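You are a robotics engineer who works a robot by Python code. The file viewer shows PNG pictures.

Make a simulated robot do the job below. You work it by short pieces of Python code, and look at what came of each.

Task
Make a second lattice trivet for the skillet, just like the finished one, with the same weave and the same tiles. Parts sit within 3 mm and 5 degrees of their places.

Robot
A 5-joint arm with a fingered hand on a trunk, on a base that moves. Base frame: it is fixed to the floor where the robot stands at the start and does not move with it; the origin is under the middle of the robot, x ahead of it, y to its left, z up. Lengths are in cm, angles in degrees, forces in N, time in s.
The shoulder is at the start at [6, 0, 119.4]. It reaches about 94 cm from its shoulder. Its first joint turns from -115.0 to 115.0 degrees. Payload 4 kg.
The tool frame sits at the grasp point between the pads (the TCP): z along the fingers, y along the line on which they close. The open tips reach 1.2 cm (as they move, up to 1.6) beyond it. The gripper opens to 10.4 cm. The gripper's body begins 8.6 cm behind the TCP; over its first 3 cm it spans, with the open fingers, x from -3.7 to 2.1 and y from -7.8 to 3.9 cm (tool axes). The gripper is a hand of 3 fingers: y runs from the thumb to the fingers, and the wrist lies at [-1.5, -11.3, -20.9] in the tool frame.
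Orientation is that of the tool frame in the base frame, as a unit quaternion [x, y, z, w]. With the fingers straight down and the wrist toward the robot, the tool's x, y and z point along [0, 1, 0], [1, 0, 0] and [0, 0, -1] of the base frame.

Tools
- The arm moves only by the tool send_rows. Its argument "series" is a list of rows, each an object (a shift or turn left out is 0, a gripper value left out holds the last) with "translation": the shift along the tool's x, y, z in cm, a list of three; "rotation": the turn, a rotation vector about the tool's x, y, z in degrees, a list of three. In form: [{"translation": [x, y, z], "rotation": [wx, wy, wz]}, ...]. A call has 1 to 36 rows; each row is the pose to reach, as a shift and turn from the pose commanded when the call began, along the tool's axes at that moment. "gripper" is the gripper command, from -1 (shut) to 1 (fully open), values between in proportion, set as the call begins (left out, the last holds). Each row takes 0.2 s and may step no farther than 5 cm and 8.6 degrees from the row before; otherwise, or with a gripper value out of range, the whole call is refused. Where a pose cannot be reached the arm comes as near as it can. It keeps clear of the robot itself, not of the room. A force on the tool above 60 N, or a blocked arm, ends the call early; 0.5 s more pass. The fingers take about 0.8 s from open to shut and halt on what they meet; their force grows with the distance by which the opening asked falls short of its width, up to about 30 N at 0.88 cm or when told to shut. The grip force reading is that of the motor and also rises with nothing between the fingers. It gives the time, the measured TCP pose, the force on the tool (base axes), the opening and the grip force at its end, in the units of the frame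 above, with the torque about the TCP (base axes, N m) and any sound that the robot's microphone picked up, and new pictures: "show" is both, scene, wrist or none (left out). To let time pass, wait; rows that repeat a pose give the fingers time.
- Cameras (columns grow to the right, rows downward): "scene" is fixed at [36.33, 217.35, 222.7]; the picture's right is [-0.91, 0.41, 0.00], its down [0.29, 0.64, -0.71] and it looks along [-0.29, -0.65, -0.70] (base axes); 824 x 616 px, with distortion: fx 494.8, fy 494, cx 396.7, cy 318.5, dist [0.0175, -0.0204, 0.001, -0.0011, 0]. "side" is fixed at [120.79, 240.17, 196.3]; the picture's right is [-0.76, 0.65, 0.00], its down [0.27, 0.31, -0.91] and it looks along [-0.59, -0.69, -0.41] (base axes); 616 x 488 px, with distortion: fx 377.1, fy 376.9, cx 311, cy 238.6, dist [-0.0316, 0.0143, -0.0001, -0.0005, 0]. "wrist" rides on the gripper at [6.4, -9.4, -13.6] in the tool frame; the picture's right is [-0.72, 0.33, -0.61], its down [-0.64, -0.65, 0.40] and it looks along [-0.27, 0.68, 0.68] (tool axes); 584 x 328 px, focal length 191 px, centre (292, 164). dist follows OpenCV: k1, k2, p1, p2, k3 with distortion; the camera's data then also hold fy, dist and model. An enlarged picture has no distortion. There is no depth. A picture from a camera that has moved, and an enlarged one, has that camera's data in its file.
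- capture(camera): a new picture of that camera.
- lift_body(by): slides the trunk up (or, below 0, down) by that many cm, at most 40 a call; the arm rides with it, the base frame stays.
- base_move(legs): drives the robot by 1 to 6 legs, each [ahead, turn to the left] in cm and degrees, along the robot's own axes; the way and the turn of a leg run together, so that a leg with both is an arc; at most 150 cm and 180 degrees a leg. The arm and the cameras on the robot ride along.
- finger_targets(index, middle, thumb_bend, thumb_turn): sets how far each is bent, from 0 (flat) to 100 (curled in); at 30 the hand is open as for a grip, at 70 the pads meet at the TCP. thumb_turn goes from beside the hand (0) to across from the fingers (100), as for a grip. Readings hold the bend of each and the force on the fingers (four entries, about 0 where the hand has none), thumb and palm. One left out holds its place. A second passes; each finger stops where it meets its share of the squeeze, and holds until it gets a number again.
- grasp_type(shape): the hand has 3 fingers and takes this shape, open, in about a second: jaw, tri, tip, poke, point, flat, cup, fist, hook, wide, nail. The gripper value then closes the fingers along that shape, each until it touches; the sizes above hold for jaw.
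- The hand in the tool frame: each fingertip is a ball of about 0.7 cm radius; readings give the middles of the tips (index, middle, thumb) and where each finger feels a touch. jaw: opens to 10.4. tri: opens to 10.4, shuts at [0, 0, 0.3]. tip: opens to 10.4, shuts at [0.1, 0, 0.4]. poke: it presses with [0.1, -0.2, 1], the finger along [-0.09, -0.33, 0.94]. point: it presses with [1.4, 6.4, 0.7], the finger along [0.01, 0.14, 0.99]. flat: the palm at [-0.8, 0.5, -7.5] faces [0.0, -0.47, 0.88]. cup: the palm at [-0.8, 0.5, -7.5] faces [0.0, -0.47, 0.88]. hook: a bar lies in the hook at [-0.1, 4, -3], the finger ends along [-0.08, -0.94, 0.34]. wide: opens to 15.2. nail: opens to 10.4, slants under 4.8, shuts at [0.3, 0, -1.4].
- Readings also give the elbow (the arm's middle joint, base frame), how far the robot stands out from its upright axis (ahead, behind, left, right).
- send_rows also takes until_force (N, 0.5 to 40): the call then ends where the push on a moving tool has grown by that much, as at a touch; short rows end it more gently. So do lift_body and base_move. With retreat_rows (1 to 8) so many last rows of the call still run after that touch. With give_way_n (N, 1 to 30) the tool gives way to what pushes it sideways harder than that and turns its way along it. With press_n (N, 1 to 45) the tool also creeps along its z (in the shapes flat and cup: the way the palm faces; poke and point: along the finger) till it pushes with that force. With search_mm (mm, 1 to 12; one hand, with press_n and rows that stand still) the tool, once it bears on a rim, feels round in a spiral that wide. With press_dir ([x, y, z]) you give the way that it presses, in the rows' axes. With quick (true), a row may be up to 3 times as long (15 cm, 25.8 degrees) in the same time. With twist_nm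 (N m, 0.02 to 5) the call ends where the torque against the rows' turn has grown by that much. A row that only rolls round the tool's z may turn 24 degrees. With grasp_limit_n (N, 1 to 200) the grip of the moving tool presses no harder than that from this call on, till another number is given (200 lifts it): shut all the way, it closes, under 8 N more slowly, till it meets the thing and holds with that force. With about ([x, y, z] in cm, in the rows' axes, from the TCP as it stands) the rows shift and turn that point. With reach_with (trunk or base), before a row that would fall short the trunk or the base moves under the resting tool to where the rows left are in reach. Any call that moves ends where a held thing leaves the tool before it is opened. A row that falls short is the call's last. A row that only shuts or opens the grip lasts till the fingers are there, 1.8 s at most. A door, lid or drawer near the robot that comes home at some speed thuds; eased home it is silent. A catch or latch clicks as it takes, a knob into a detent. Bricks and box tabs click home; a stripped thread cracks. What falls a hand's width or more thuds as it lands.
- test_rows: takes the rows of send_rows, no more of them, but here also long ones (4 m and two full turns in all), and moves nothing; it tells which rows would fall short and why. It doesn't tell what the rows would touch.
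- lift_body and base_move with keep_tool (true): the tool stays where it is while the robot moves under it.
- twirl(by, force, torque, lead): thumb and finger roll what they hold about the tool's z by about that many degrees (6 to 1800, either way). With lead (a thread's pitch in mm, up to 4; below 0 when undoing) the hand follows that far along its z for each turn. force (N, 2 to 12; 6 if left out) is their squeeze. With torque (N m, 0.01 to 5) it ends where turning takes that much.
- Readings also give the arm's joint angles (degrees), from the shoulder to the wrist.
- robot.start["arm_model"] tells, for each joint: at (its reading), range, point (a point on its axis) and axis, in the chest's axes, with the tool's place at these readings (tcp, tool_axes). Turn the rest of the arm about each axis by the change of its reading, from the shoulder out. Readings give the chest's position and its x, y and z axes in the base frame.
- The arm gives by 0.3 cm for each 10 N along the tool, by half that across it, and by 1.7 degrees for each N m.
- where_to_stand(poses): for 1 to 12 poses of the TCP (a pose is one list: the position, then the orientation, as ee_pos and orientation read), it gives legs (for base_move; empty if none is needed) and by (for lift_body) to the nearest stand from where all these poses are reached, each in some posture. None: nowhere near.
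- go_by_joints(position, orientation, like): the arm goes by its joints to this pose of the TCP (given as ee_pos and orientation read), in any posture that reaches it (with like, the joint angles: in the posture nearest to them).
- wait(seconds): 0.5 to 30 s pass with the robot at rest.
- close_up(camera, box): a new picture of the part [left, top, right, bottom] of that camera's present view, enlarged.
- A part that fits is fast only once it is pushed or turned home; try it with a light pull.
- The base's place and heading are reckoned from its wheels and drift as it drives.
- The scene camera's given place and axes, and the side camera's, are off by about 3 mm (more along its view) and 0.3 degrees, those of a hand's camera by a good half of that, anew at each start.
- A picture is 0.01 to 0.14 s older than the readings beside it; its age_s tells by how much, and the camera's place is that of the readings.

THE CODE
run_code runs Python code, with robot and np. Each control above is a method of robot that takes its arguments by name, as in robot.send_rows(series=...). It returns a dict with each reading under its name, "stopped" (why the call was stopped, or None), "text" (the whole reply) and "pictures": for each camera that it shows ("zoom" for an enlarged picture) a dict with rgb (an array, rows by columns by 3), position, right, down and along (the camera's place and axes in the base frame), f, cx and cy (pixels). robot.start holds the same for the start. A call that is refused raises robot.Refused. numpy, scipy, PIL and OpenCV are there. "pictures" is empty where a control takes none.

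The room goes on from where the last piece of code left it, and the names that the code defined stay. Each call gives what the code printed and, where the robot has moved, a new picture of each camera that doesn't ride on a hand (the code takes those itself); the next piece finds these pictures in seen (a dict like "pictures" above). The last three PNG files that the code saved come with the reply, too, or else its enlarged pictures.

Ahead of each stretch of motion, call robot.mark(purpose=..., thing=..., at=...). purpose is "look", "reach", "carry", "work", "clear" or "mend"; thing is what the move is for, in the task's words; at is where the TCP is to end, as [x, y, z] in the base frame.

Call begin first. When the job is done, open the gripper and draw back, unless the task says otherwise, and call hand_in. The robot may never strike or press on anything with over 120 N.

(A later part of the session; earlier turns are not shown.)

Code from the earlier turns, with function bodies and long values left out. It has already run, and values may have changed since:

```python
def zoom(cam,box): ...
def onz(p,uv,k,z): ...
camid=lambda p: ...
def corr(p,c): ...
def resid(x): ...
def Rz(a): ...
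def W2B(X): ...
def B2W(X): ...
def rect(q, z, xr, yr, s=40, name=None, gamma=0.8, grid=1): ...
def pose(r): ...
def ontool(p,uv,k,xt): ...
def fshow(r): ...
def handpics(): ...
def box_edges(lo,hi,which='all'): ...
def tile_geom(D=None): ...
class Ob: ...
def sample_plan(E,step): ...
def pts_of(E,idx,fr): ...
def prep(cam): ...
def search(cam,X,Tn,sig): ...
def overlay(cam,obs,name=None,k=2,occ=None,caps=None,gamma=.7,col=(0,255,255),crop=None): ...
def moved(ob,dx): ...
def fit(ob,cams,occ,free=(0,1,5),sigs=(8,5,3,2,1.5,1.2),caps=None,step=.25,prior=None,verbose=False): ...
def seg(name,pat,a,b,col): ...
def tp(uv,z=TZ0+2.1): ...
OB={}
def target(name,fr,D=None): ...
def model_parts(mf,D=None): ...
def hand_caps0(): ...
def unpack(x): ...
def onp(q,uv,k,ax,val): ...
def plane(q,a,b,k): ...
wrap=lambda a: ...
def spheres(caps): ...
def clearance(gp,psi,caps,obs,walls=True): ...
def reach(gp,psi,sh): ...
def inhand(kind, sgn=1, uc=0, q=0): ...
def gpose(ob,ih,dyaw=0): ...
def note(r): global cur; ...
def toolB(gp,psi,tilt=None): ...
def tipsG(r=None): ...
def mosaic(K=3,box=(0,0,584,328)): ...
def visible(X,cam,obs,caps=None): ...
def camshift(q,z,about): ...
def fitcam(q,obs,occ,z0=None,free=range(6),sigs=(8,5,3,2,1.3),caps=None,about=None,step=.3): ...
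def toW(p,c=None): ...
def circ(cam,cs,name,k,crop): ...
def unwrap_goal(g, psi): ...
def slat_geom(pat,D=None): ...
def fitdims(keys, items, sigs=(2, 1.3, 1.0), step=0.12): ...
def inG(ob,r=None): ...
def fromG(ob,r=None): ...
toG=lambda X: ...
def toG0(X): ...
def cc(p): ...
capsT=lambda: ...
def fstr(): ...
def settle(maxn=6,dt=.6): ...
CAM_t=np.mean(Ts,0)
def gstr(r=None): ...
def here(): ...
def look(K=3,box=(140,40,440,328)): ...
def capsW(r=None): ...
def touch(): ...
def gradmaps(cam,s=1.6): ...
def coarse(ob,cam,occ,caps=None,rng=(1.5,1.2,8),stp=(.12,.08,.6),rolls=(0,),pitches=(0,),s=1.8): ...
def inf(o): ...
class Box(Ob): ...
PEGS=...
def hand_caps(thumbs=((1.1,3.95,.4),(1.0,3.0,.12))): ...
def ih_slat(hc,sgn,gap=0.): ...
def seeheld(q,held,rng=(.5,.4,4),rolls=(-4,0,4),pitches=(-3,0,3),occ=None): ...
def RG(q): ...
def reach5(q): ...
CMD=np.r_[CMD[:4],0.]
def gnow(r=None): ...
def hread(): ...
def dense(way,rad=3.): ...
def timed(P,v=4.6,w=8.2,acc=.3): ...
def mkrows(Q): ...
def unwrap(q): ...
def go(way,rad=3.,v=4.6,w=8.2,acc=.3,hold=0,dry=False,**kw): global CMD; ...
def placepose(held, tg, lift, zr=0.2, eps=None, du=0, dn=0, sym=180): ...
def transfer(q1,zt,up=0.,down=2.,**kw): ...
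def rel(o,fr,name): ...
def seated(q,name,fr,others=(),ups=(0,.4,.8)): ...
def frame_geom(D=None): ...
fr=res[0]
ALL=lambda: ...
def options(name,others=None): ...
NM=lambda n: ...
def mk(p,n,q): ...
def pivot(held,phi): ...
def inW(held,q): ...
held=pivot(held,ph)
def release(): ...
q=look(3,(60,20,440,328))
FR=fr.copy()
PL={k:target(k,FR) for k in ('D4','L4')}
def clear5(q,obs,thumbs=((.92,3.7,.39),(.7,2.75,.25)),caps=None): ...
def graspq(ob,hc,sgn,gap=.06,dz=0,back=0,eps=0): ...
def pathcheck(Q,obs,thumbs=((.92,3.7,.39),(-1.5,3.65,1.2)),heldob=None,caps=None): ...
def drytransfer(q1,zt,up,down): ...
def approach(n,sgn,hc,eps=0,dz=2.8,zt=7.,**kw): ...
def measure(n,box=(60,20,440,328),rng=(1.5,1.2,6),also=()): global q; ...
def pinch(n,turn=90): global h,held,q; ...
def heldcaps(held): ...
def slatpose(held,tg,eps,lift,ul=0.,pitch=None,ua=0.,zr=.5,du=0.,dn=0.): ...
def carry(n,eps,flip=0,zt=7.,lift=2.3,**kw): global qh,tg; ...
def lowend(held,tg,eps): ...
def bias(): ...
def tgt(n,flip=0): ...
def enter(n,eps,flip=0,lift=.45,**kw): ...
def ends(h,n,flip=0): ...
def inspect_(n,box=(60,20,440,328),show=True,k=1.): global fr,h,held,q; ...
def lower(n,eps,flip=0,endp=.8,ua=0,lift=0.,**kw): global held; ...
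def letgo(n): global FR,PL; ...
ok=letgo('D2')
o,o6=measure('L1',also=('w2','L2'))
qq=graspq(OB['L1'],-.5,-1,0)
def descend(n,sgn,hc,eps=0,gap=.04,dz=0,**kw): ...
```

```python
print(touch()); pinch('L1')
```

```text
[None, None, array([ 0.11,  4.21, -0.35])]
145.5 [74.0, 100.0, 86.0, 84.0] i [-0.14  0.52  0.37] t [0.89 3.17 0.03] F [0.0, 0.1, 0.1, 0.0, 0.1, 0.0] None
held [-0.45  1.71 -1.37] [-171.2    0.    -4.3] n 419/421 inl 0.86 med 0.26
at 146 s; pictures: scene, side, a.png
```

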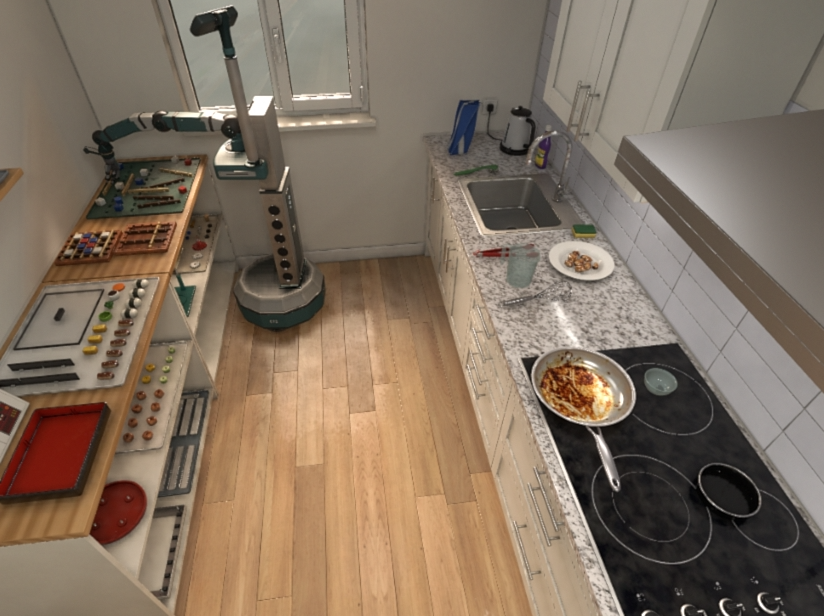

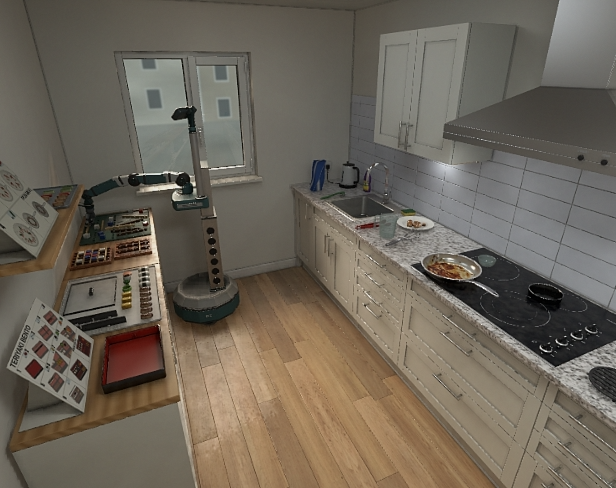

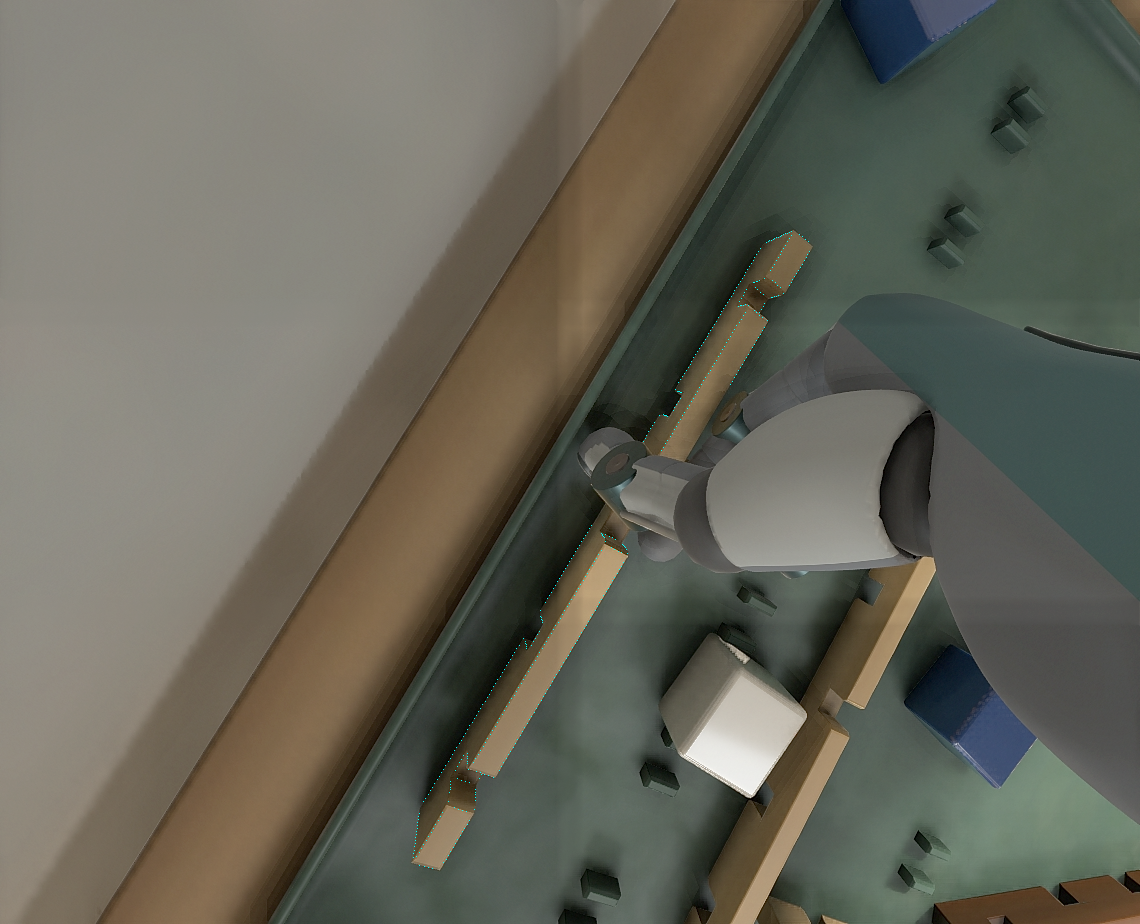

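```python
note(robot.wait(seconds=.7)); print(fstr(),touch())
q=look(3,(60,20,440,328)); h=seeheld(q,held,rolls=(-12,-6,0,6)); held=inG(h); print('held',held.t.round(2),held.ypr().round(1),inf(h)); overlay(q,[h],'a.png',k=.7,caps=capsW())
```

```text
146.3 [74.0, 100.0, 86.0, 83.0] i [-0.14  0.52  0.37] t [0.76 3.2  0.01] F [0.0, 0.0, 0.1, 0.0, 0.0, 0.1] None
held [-0.46  1.71 -1.37] [-171.2    0.1   -3.7] n 415/421 inl 0.92 med 0.31
at 146 s; pictures: scene, side, a.png
```

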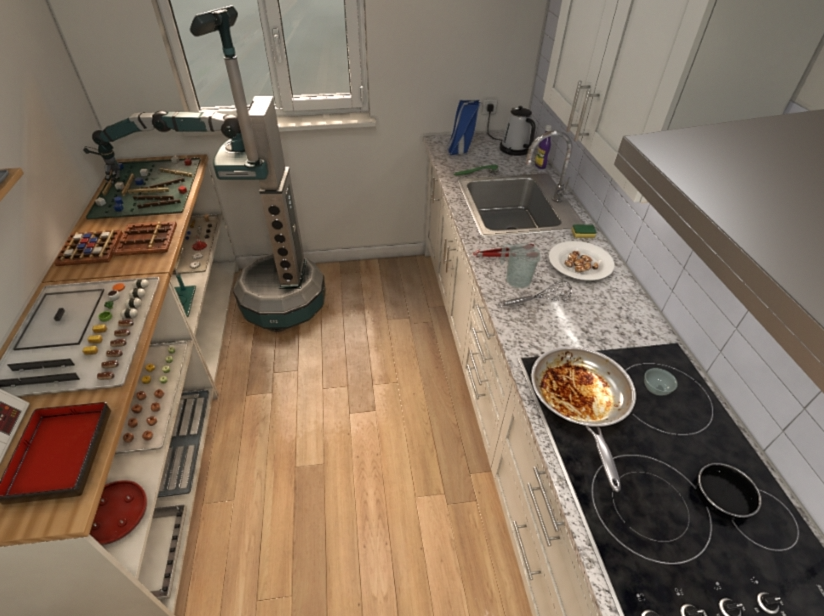

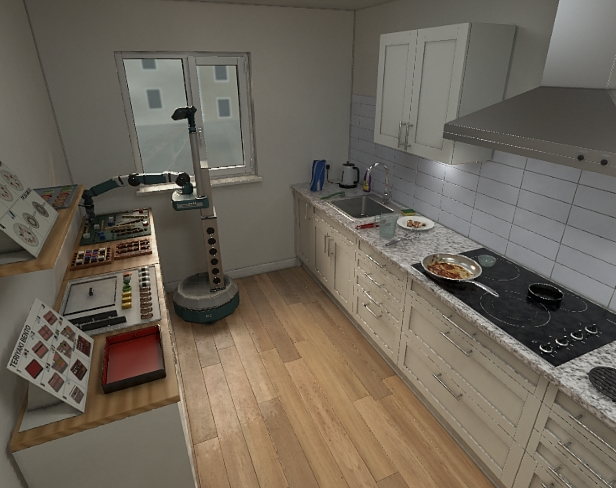

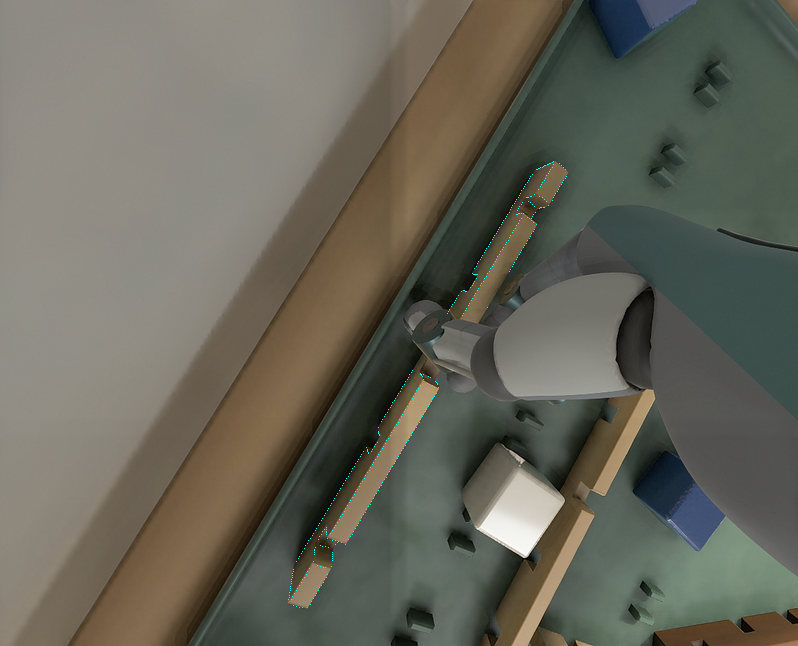

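```python
pinch('L1')
```

```text
147.4 [74.0, 100.0, 82.0, 89.0] i [-0.14  0.52  0.37] t [ 0.67  2.62 -0.02] F [8.3, 0.0, 0.0, 0.0, 8.2, 0.0] [array([-0.2 ,  1.08,  0.5 ]), None, array([0.57, 1.87, 0.65])]
held [-0.53  1.67 -1.32] [-169.6    0.1  -13.1] n 402/407 inl 0.83 med 0.24
at 147 s; pictures: scene, side, a.png
```

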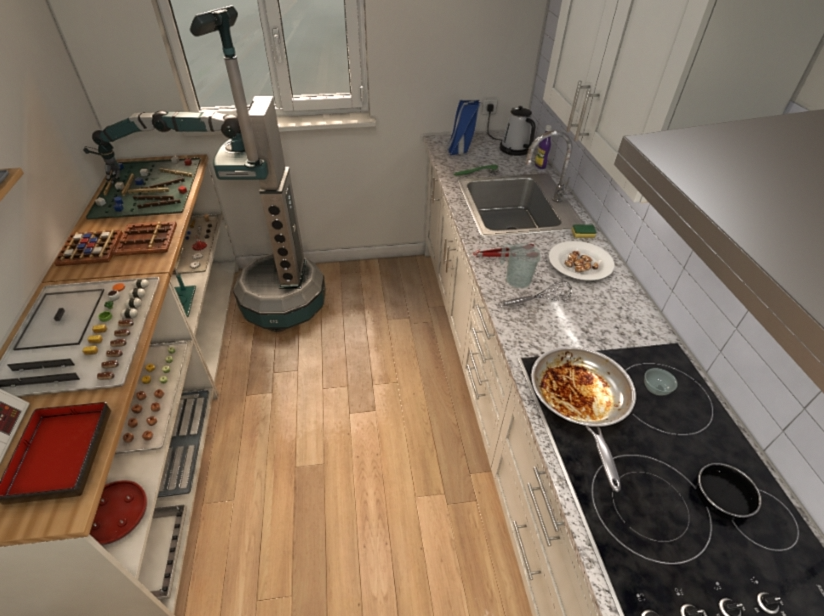

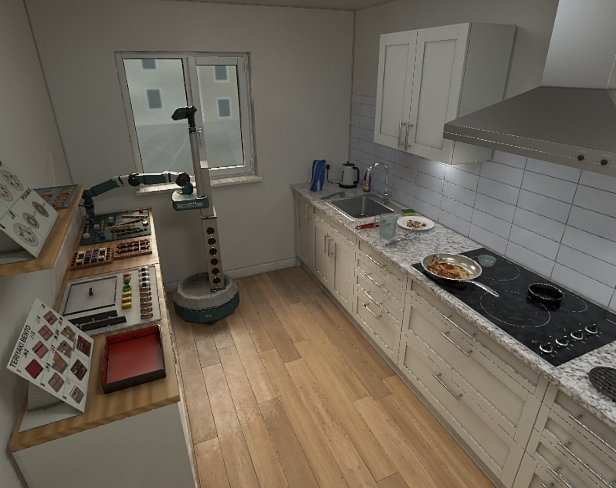

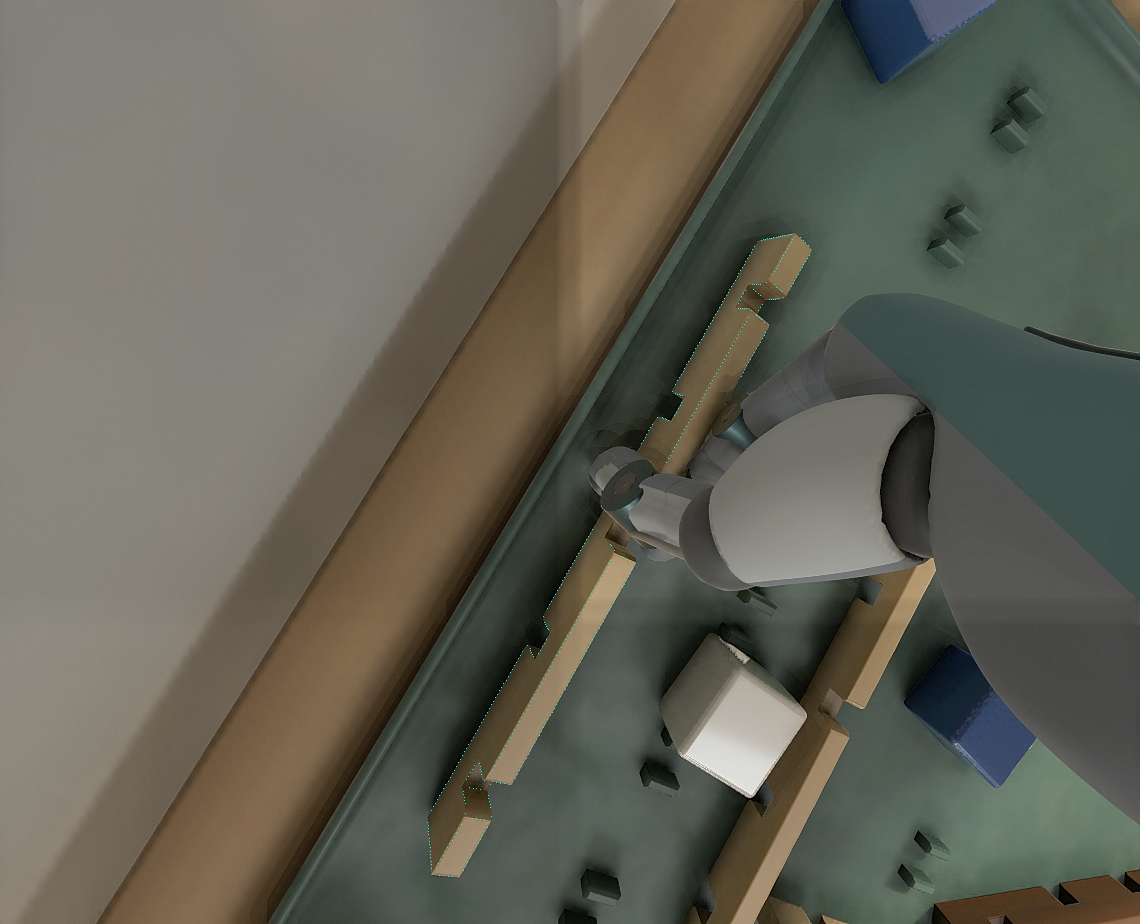

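```python
carry('L1',-13); inspect_('L1'); print(ends(h,'L1'))
```

```text
hover [   6.1     0.36    5.96 -101.35  -13.  ] [ 68.2 145.3  44. ] rel to seat: along -0.03 across -0.03 up 3.23 yaw -0.00 pitch 9.21 lean -3.8
18 rows; room (0.88, 'D4', [-10.6, -0.2, -1.0], 10) (2.73, 'D2', [0.9, 3.7, 0.4], 14)
t 151.3 G [6.12 0.32 5.91] ypr [-100.67  -10.69   -7.61] F [-0.7, 0.4, -0.3] fing [8.1, 0.1, 0.0, 0.0, 8.1, 0.0] stop None | off [ 0.02 -0.05 -0.05 -0.03]
151.3 [74.0, 100.0, 80.0, 89.0] i [-0.14  0.52  0.37] t [0.59 2.64 0.1 ] F [8.1, 0.1, 0.0, 0.0, 8.1, 0.0]
held [-0.54  1.64 -1.31] [-170.    -0.3  -12.3] n 396/405 inl 0.97 med 0.30
frame [-0.37  0.33  0.13] [-0.27 -0.22  0.21] n 1785/1829 inl 0.85 med 0.35
rel to seat: along 0.05 across 0.03 up 3.21 yaw -0.34 pitch 8.94 lean -3.1
[[-10.02, 0.08, 4.83], [10.12, -0.03, 1.59]]
at 151 s; pictures: scene, side, a.png
```

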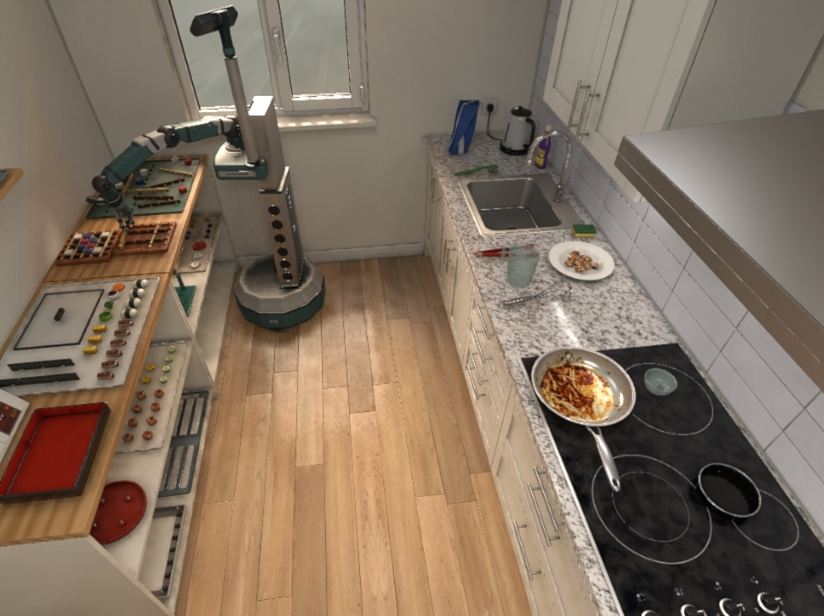

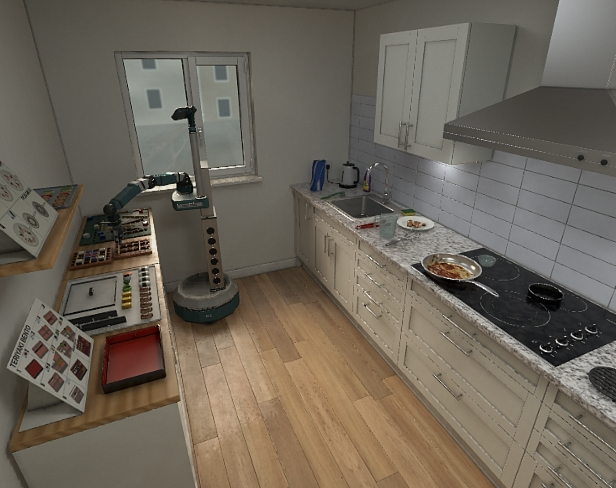

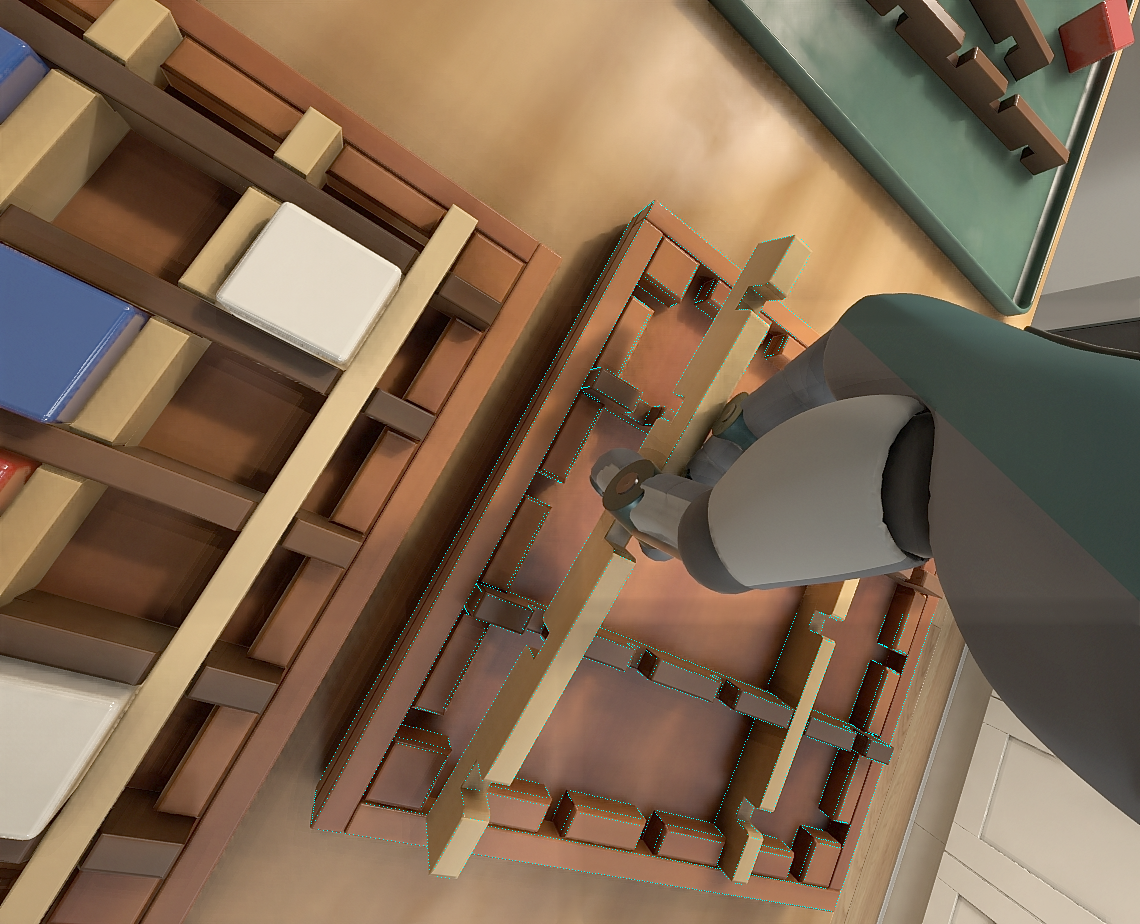

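```python
enter('L1',-12,lift=.4)
e=ends(h,'L1')
if min(e[0][2],e[1][2])<.65 and not cur['stopped']: lower('L1',-12,endp=3.4,ua=0,grasp_limit_n=5)
```

```text
rel to seat: along -0.00 across 0.02 up 1.91 yaw -0.03 pitch 8.16 lean -3.8 [ 67.8 144.8  43.9]
t 153.3 G [6.2  0.17 4.77] ypr [-100.5    -9.85   -7.1 ] F [-0.2, -0.1, -0.7] fing [8.1, 0.0, 0.1, 0.1, 8.2, 0.0] stop None | off [ 0.1  -0.11  0.13 -0.17]
153.3 [74.0, 100.0, 80.0, 89.0] i [-0.14  0.52  0.37] t [0.59 2.64 0.1 ] F [8.1, 0.0, 0.1, 0.1, 8.2, 0.0]
held [-0.54  1.64 -1.32] [-169.9   -0.3  -12.4] n 387/393 inl 0.93 med 0.30
frame [-0.4   0.31  0.05] [-0.16 -0.2   0.23] n 1756/1788 inl 0.84 med 0.35
rel to seat: along 0.02 across -0.01 up 1.98 yaw -0.09 pitch 8.12 lean -3.8
ends [[-10.07, 0.0, 3.46], [10.11, -0.02, 0.5]]
[   6.1     0.21    4.16 -100.87  -12.  ] 0.0 rel to seat: along -0.06 across -0.01 up 1.50 yaw -0.03 pitch 8.10 lean -3.8
[   6.11    0.11    3.35 -101.12  -12.  ] -4.1 rel to seat: along -0.01 across -0.01 up 0.78 yaw -0.02 pitch 4.00 lean -3.8
[   6.11    0.09    3.23 -101.16  -12.  ] -4.7 rel to seat: along -0.01 across -0.01 up 0.67 yaw -0.01 pitch 3.40 lean -3.8
room [(0.16, 'frame', [0.6, 2.6, 0.1]), (0.74, 'D2', [2.9, 0.9, 0.9]), (3.1, 'D4', [-0.0, 0.6, 0.5])]
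t 155.3 G [ 6.23 -0.06  3.39] ypr [-100.5    -9.85   -7.1 ] F [-1.5, -0.8, 0.4] fing [5.4, 0.1, 0.0, 0.1, 5.4, 0.1] stop None | off [ 0.12 -0.15  0.16  0.06]
155.3 [74.0, 100.0, 80.0, 87.0] i [-0.07  0.47  0.43] t [0.59 2.64 0.1 ] F [5.4, 0.1, 0.0, 0.1, 5.4, 0.1]
held [-0.68  1.61 -1.22] [-169.2   -4.7  -11.4] n 372/379 inl 0.98 med 0.35
frame [-0.4   0.32 -0.01] [-0.38 -0.08  0.19] n 1580/1626 inl 0.80 med 0.32
rel to seat: along -0.01 across -0.02 up 0.72 yaw -0.06 pitch 3.73 lean -2.8
ends [[-10.19, -0.01, 1.42], [10.17, -0.03, 0.03]]
at 155 s; pictures: scene, side, a.png
```

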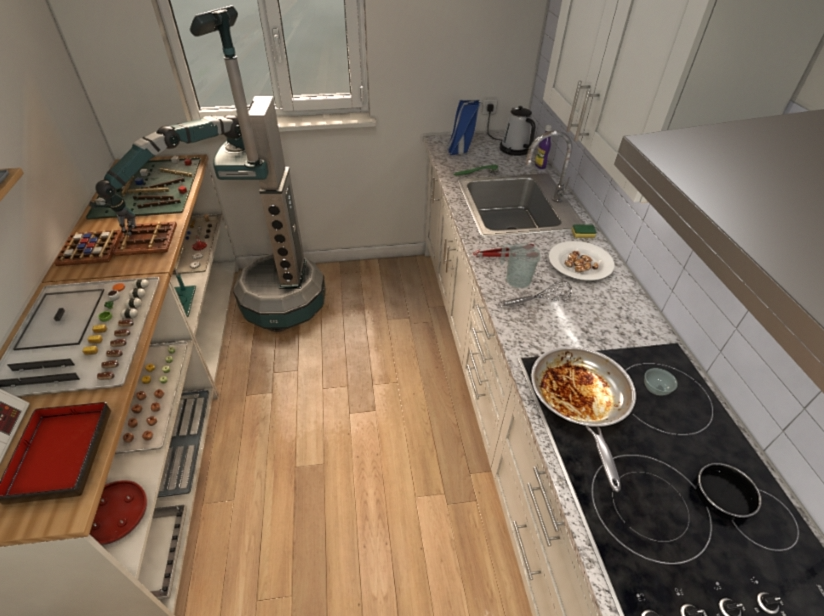

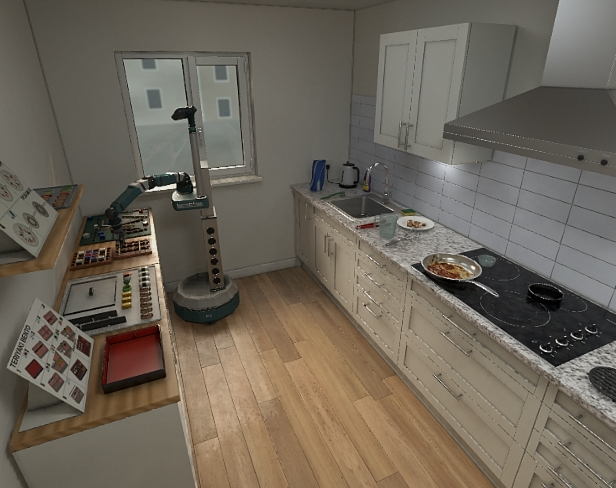

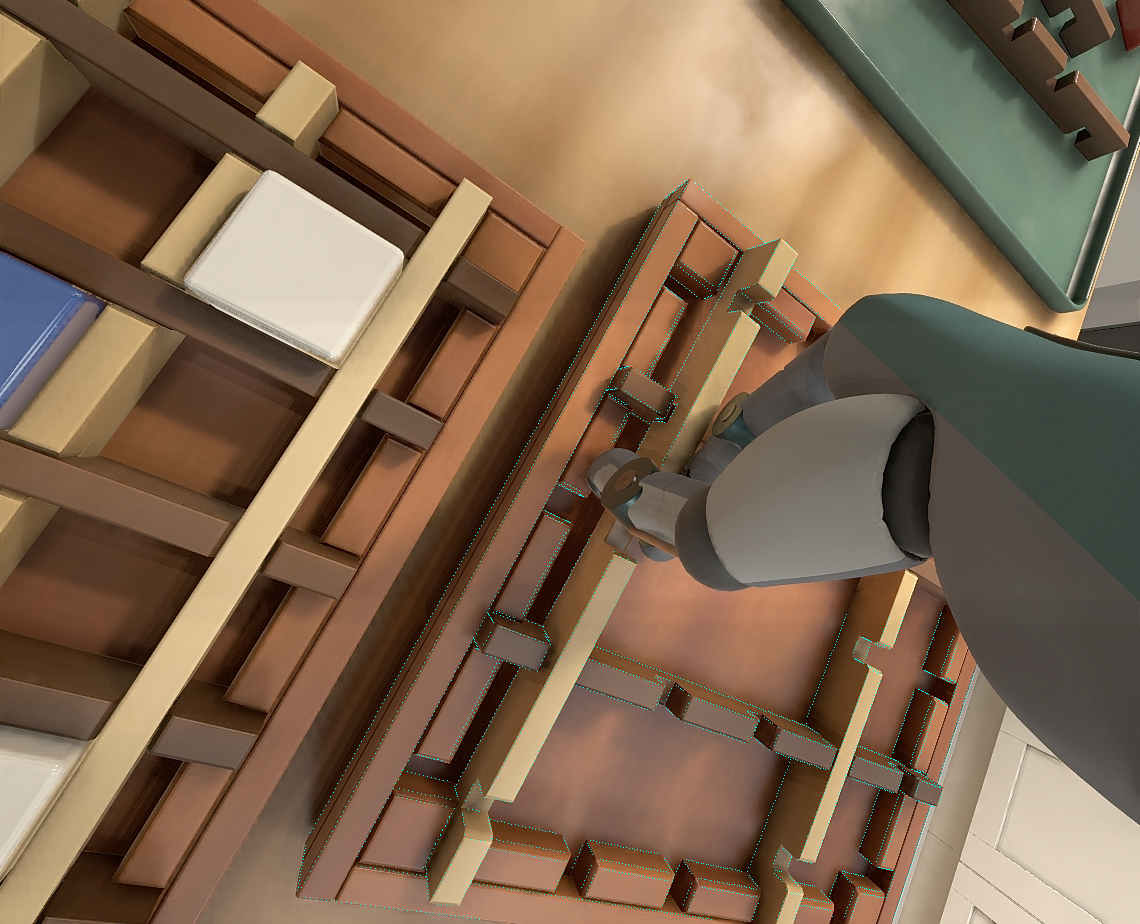

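```python
ok=letgo('L1'); print(ok)
oth=[o for k,o in OB.items() if k!='D5']+PEGS
for sgn in (1,-1):
    for hc in (-.5,1.9):
        for e in (0,8*-sgn):
            qq=graspq(OB['D5'],hc,sgn,0,eps=e); hh=OB['D5'].copy(); hh.t=RG(qq).T@(hh.t-qq[:3]); hh.R=RG(qq).T@hh.R; hh=pivot(hh,0); 
            lean=hh.ypr()[2]; hh=moved(hh,[0,0,0,(13*sgn)-lean,0,0])
            s=''
            for e2 in (14*sgn,):
                try:
                    qp,op,_=slatpose(hh,target('D5',FR),e2,.7); s+=str(np.round(reach5(qp),1))+str(op.ypr().round(1))+str(clear5(qp,[FR]+list(PL.values()),[(.7,2.65,.1)])[:2])
                except AssertionError as ex: s+='roll'
            print(sgn,hc,e,np.round(reach5(qq),1),clear5(qq,oth)[0],'|',s)
```

```text
156.6 [74.0, 100.0, 64.0, 77.0] i [-0.07  0.47  0.43] t [-1.01  3.61  1.02] F [0.1, 0.0, 0.0, 0.0, 0.1, 0.0] None
rel to seat: along 0.02 across -0.02 up 0.10 yaw -0.03 pitch -0.18 lean 0.6 n 355/362 inl 0.95 med 0.40
True
1 -0.5 0 [47.8 17.9 16.6] (2.21, 'D1', [3.4, -1.2, 1.5]) | [  63.8 -114.    57.5][179.8   7.6   1.2][(-0.17, 'L4', [2.9, 0.9, 0.9]), (0.44, 'frame', [1.5, 0.8, 0.4])]
1 -0.5 -8 [51.  17.9 16.6] (2.22, 'D1', [3.4, -1.2, 1.5]) | [  64.  -112.7   57.3][179.8  -0.5   1.1][(0.11, 'L4', [2.9, 0.9, 0.9]), (0.65, 'frame', [1.5, 0.8, 0.4])]
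1 1.9 0 [45.4 18.4 17.1] (1.63, 'D1', [3.4, -1.2, 1.5]) | [  65.1 -115.7   55.9][179.8   7.9   1.4][(0.76, 'frame', [1.5, 0.8, 0.4]), (0.83, 'L4', [4.3, 1.0, 1.5])]
1 1.9 -8 [48.7 18.4 17.1] (1.62, 'D1', [3.4, -1.2, 1.5]) | [  65.3 -114.4   55.7][179.8  -0.1   1.3][(0.63, 'frame', [1.5, 0.8, 0.4]), (0.9, 'L4', [4.5, 1.0, 1.8])]
-1 -0.5 0 [  43.  -150.5   28.2] (2.6, 'D1', [0.9, 3.7, 0.4]) | [73.7 57.2 48.9][179.8  -9.3  -2.5][(-0.04, 'frame', [0.7, 2.6, 0.1]), (0.67, 'D4', [3.4, -1.2, 1.5])]
-1 -0.5 8 [  39.9 -150.5   28.2] (2.62, 'D1', [0.9, 3.7, 0.4]) | [73.4 58.6 49. ][179.8  -1.6  -2.4][(0.13, 'frame', [0.7, 2.6, 0.1]), (0.81, 'D4', [3.4, -1.2, 1.5])]
-1 1.9 0 [  45.3 -151.6   27.1] (3.2, 'D1', [0.9, 3.7, 0.4]) | [72.1 58.8 50.4][179.8  -9.   -2.2][(0.26, 'frame', [0.7, 2.6, 0.1]), (1.01, 'D4', [3.4, -1.2, 1.5])]
-1 1.9 8 [  42.2 -151.6   27.1] (3.22, 'D1', [0.9, 3.7, 0.4]) | [71.8 60.3 50.6][179.8  -1.3  -2.1][(0.17, 'frame', [0.7, 2.6, 0.1]), (0.89, 'D4', [3.4, -1.2, 1.5])]
at 157 s; pictures: scene, side, b.png
```

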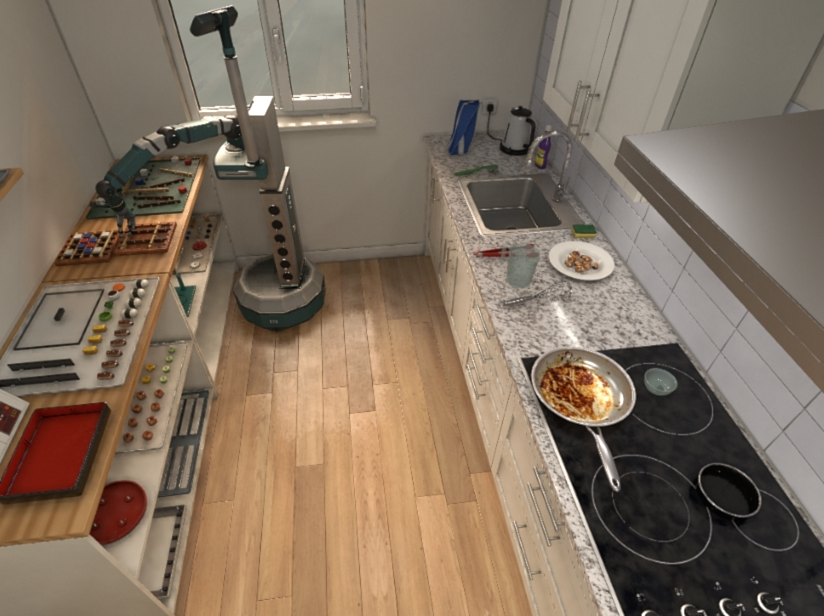

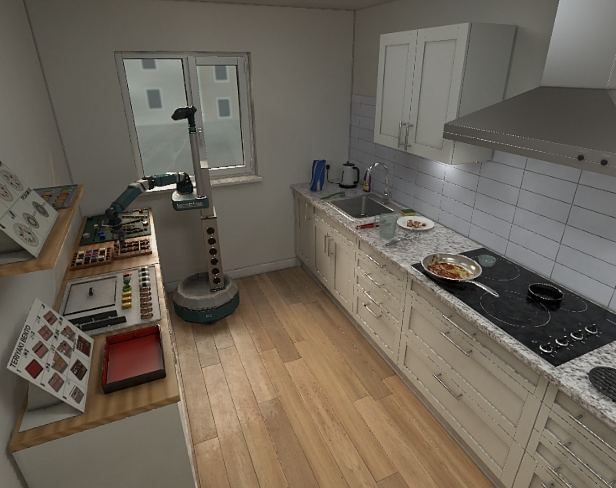

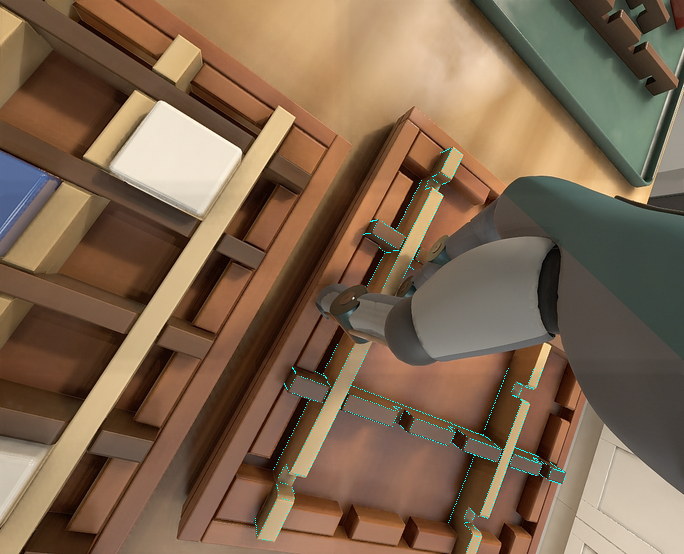

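```python
def approach(n,sgn,hc,eps=0,dz=2.8,zt=7.,**kw):
    q=graspq(OB[n],hc,sgn,dz=dz,back=.3,eps=eps); Q=drytransfer(q,zt,2.,.3); w=pathcheck(Q[3:],ALL()+PEGS); print(len(Q),'rows, least room',w); assert w[0]>.4
    mk('reach',n,graspq(OB[n],hc,sgn,eps=eps)); transfer(q,zt,up=2.,down=.3,**kw); print(fstr())
    note(robot.finger_targets(thumb_bend=84,thumb_turn=70)); print(fstr())
approach('D5',1,2.1,eps=-6)
o,o6=measure('D5',also=('D1','r1'))
qf=toW(zoom('scene',[108,214,184,264])); frs=fit(FR,[qf],list(PL.values()),free=(0,1,5),sigs=(8,5,3,2,1.3),step=.15)
overlay(qf,[target(k,frs) for k in PL],'b.png',k=1.3,occ=[frs]+[target(k,frs) for k in PL])
```

```text
18 rows, least room (1.74, 'D5', [0.9, 3.7, 0.4], 14)
t 160.6 G [ -2.17 -32.16   4.47] ypr [-1.43  5.67 -1.79] F [-1.3, -0.1, -0.5] fing [0.1, 0.0, 0.1, 0.1, 0.1, 0.0] stop None | off [-0.15 -0.17  0.   -0.02]
160.6 [74.0, 100.0, 63.0, 75.0] i [-0.07  0.47  0.43] t [-1.45  3.94  1.4 ] F [0.1, 0.0, 0.1, 0.1, 0.1, 0.0]
161.9 [74.0, 100.0, 75.0, 78.0] i [-0.07  0.47  0.43] t [0.6  3.78 0.48] F [0.0, 0.0, 0.1, 0.0, 0.1, 0.0]
was [  0.19 -29.57   0.3 ] 7.69 now [  0.35 -29.4    0.3 ] 7.64 n 409/430 inl 0.85 med 0.52 | free z [  0.35 -29.4    0.3 ] 7.64 n 410/430 inl 0.84 med 0.53
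D1 [0.25 0.25 0.  ] -0.1 n 114/131 inl 0.96 med 0.21
r1 [0.12 0.12 0.  ] 1.7 n 96/96 inl 0.70 med 0.26
at 162 s; pictures: scene, side, a.png, b.png
```

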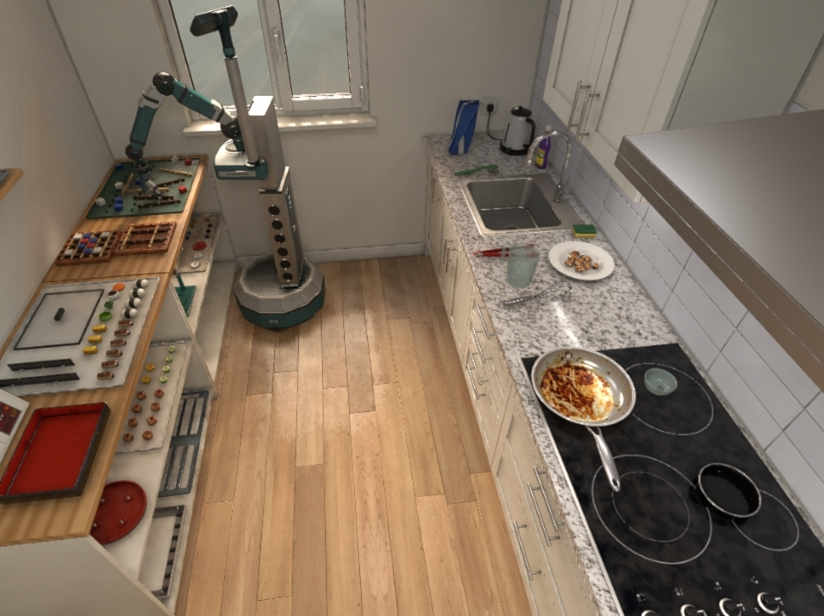

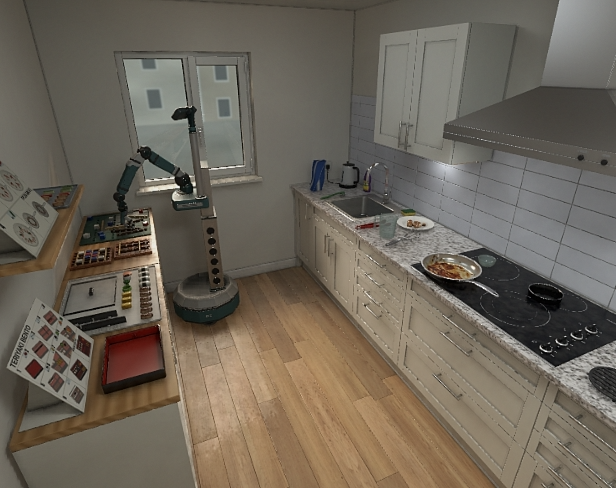

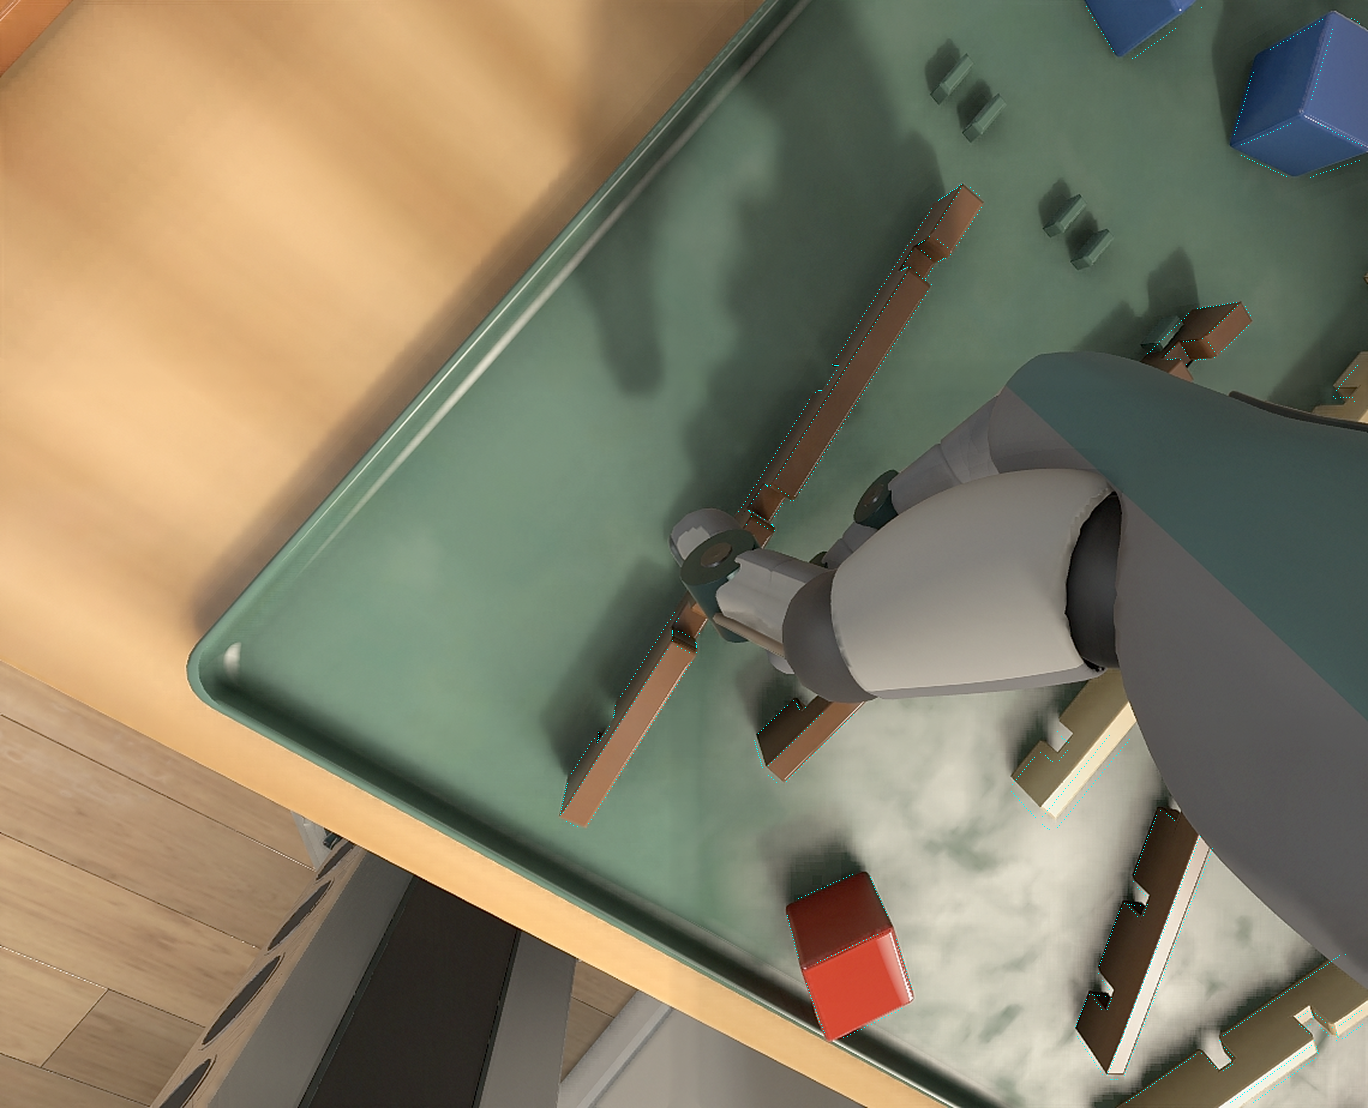

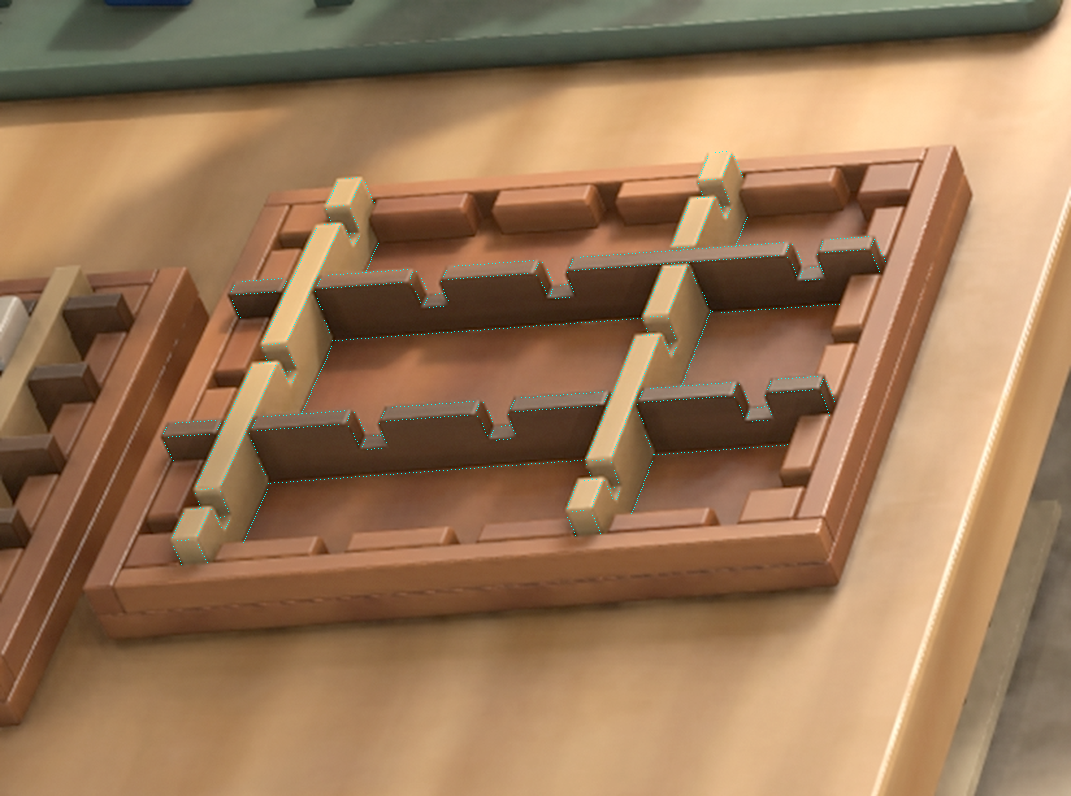

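```python
OB['D5']=o6
if descend('D5',1,2.8,eps=-6,grasp_limit_n=7) and .3<tipsG()[2][0]<1.8: pinch('D5')
```

```text
room [(1.3, 'D1', [3.4, -1.2, 1.5]), (6.67, 'peg', [7.0, 0.0, 6.0]), (7.48, 'peg', [7.0, 0.0, 6.0])]
t 164.2 G [ -2.64 -31.7    1.72] ypr [-1.47  5.4  -1.86] F [0.4, -0.2, 0.2] fing [0.1, 0.1, 0.1, 0.0, 0.0, 0.1] stop None | off [-0.08 -0.11  0.05 -0.03]
164.2 [74.0, 100.0, 86.0, 80.0] i [-0.07  0.47  0.43] t [1.57 3.57 0.19] F [0.1, 0.1, 0.1, 0.0, 0.0, 0.1]
165.1 [74.0, 100.0, 84.0, 90.0] i [-0.07  0.47  0.43] t [1.11 2.74 0.01] F [8.1, 0.1, 0.0, 0.0, 7.9, 0.0] [array([-0.19,  1.01,  0.53]), None, array([0.96, 1.94, 0.76])]
held [ 2.82  2.18 -1.  ] [ 9.6 -5.6 10.6] n 419/419 inl 0.77 med 0.38
at 165 s; pictures: scene, side, a.png
```

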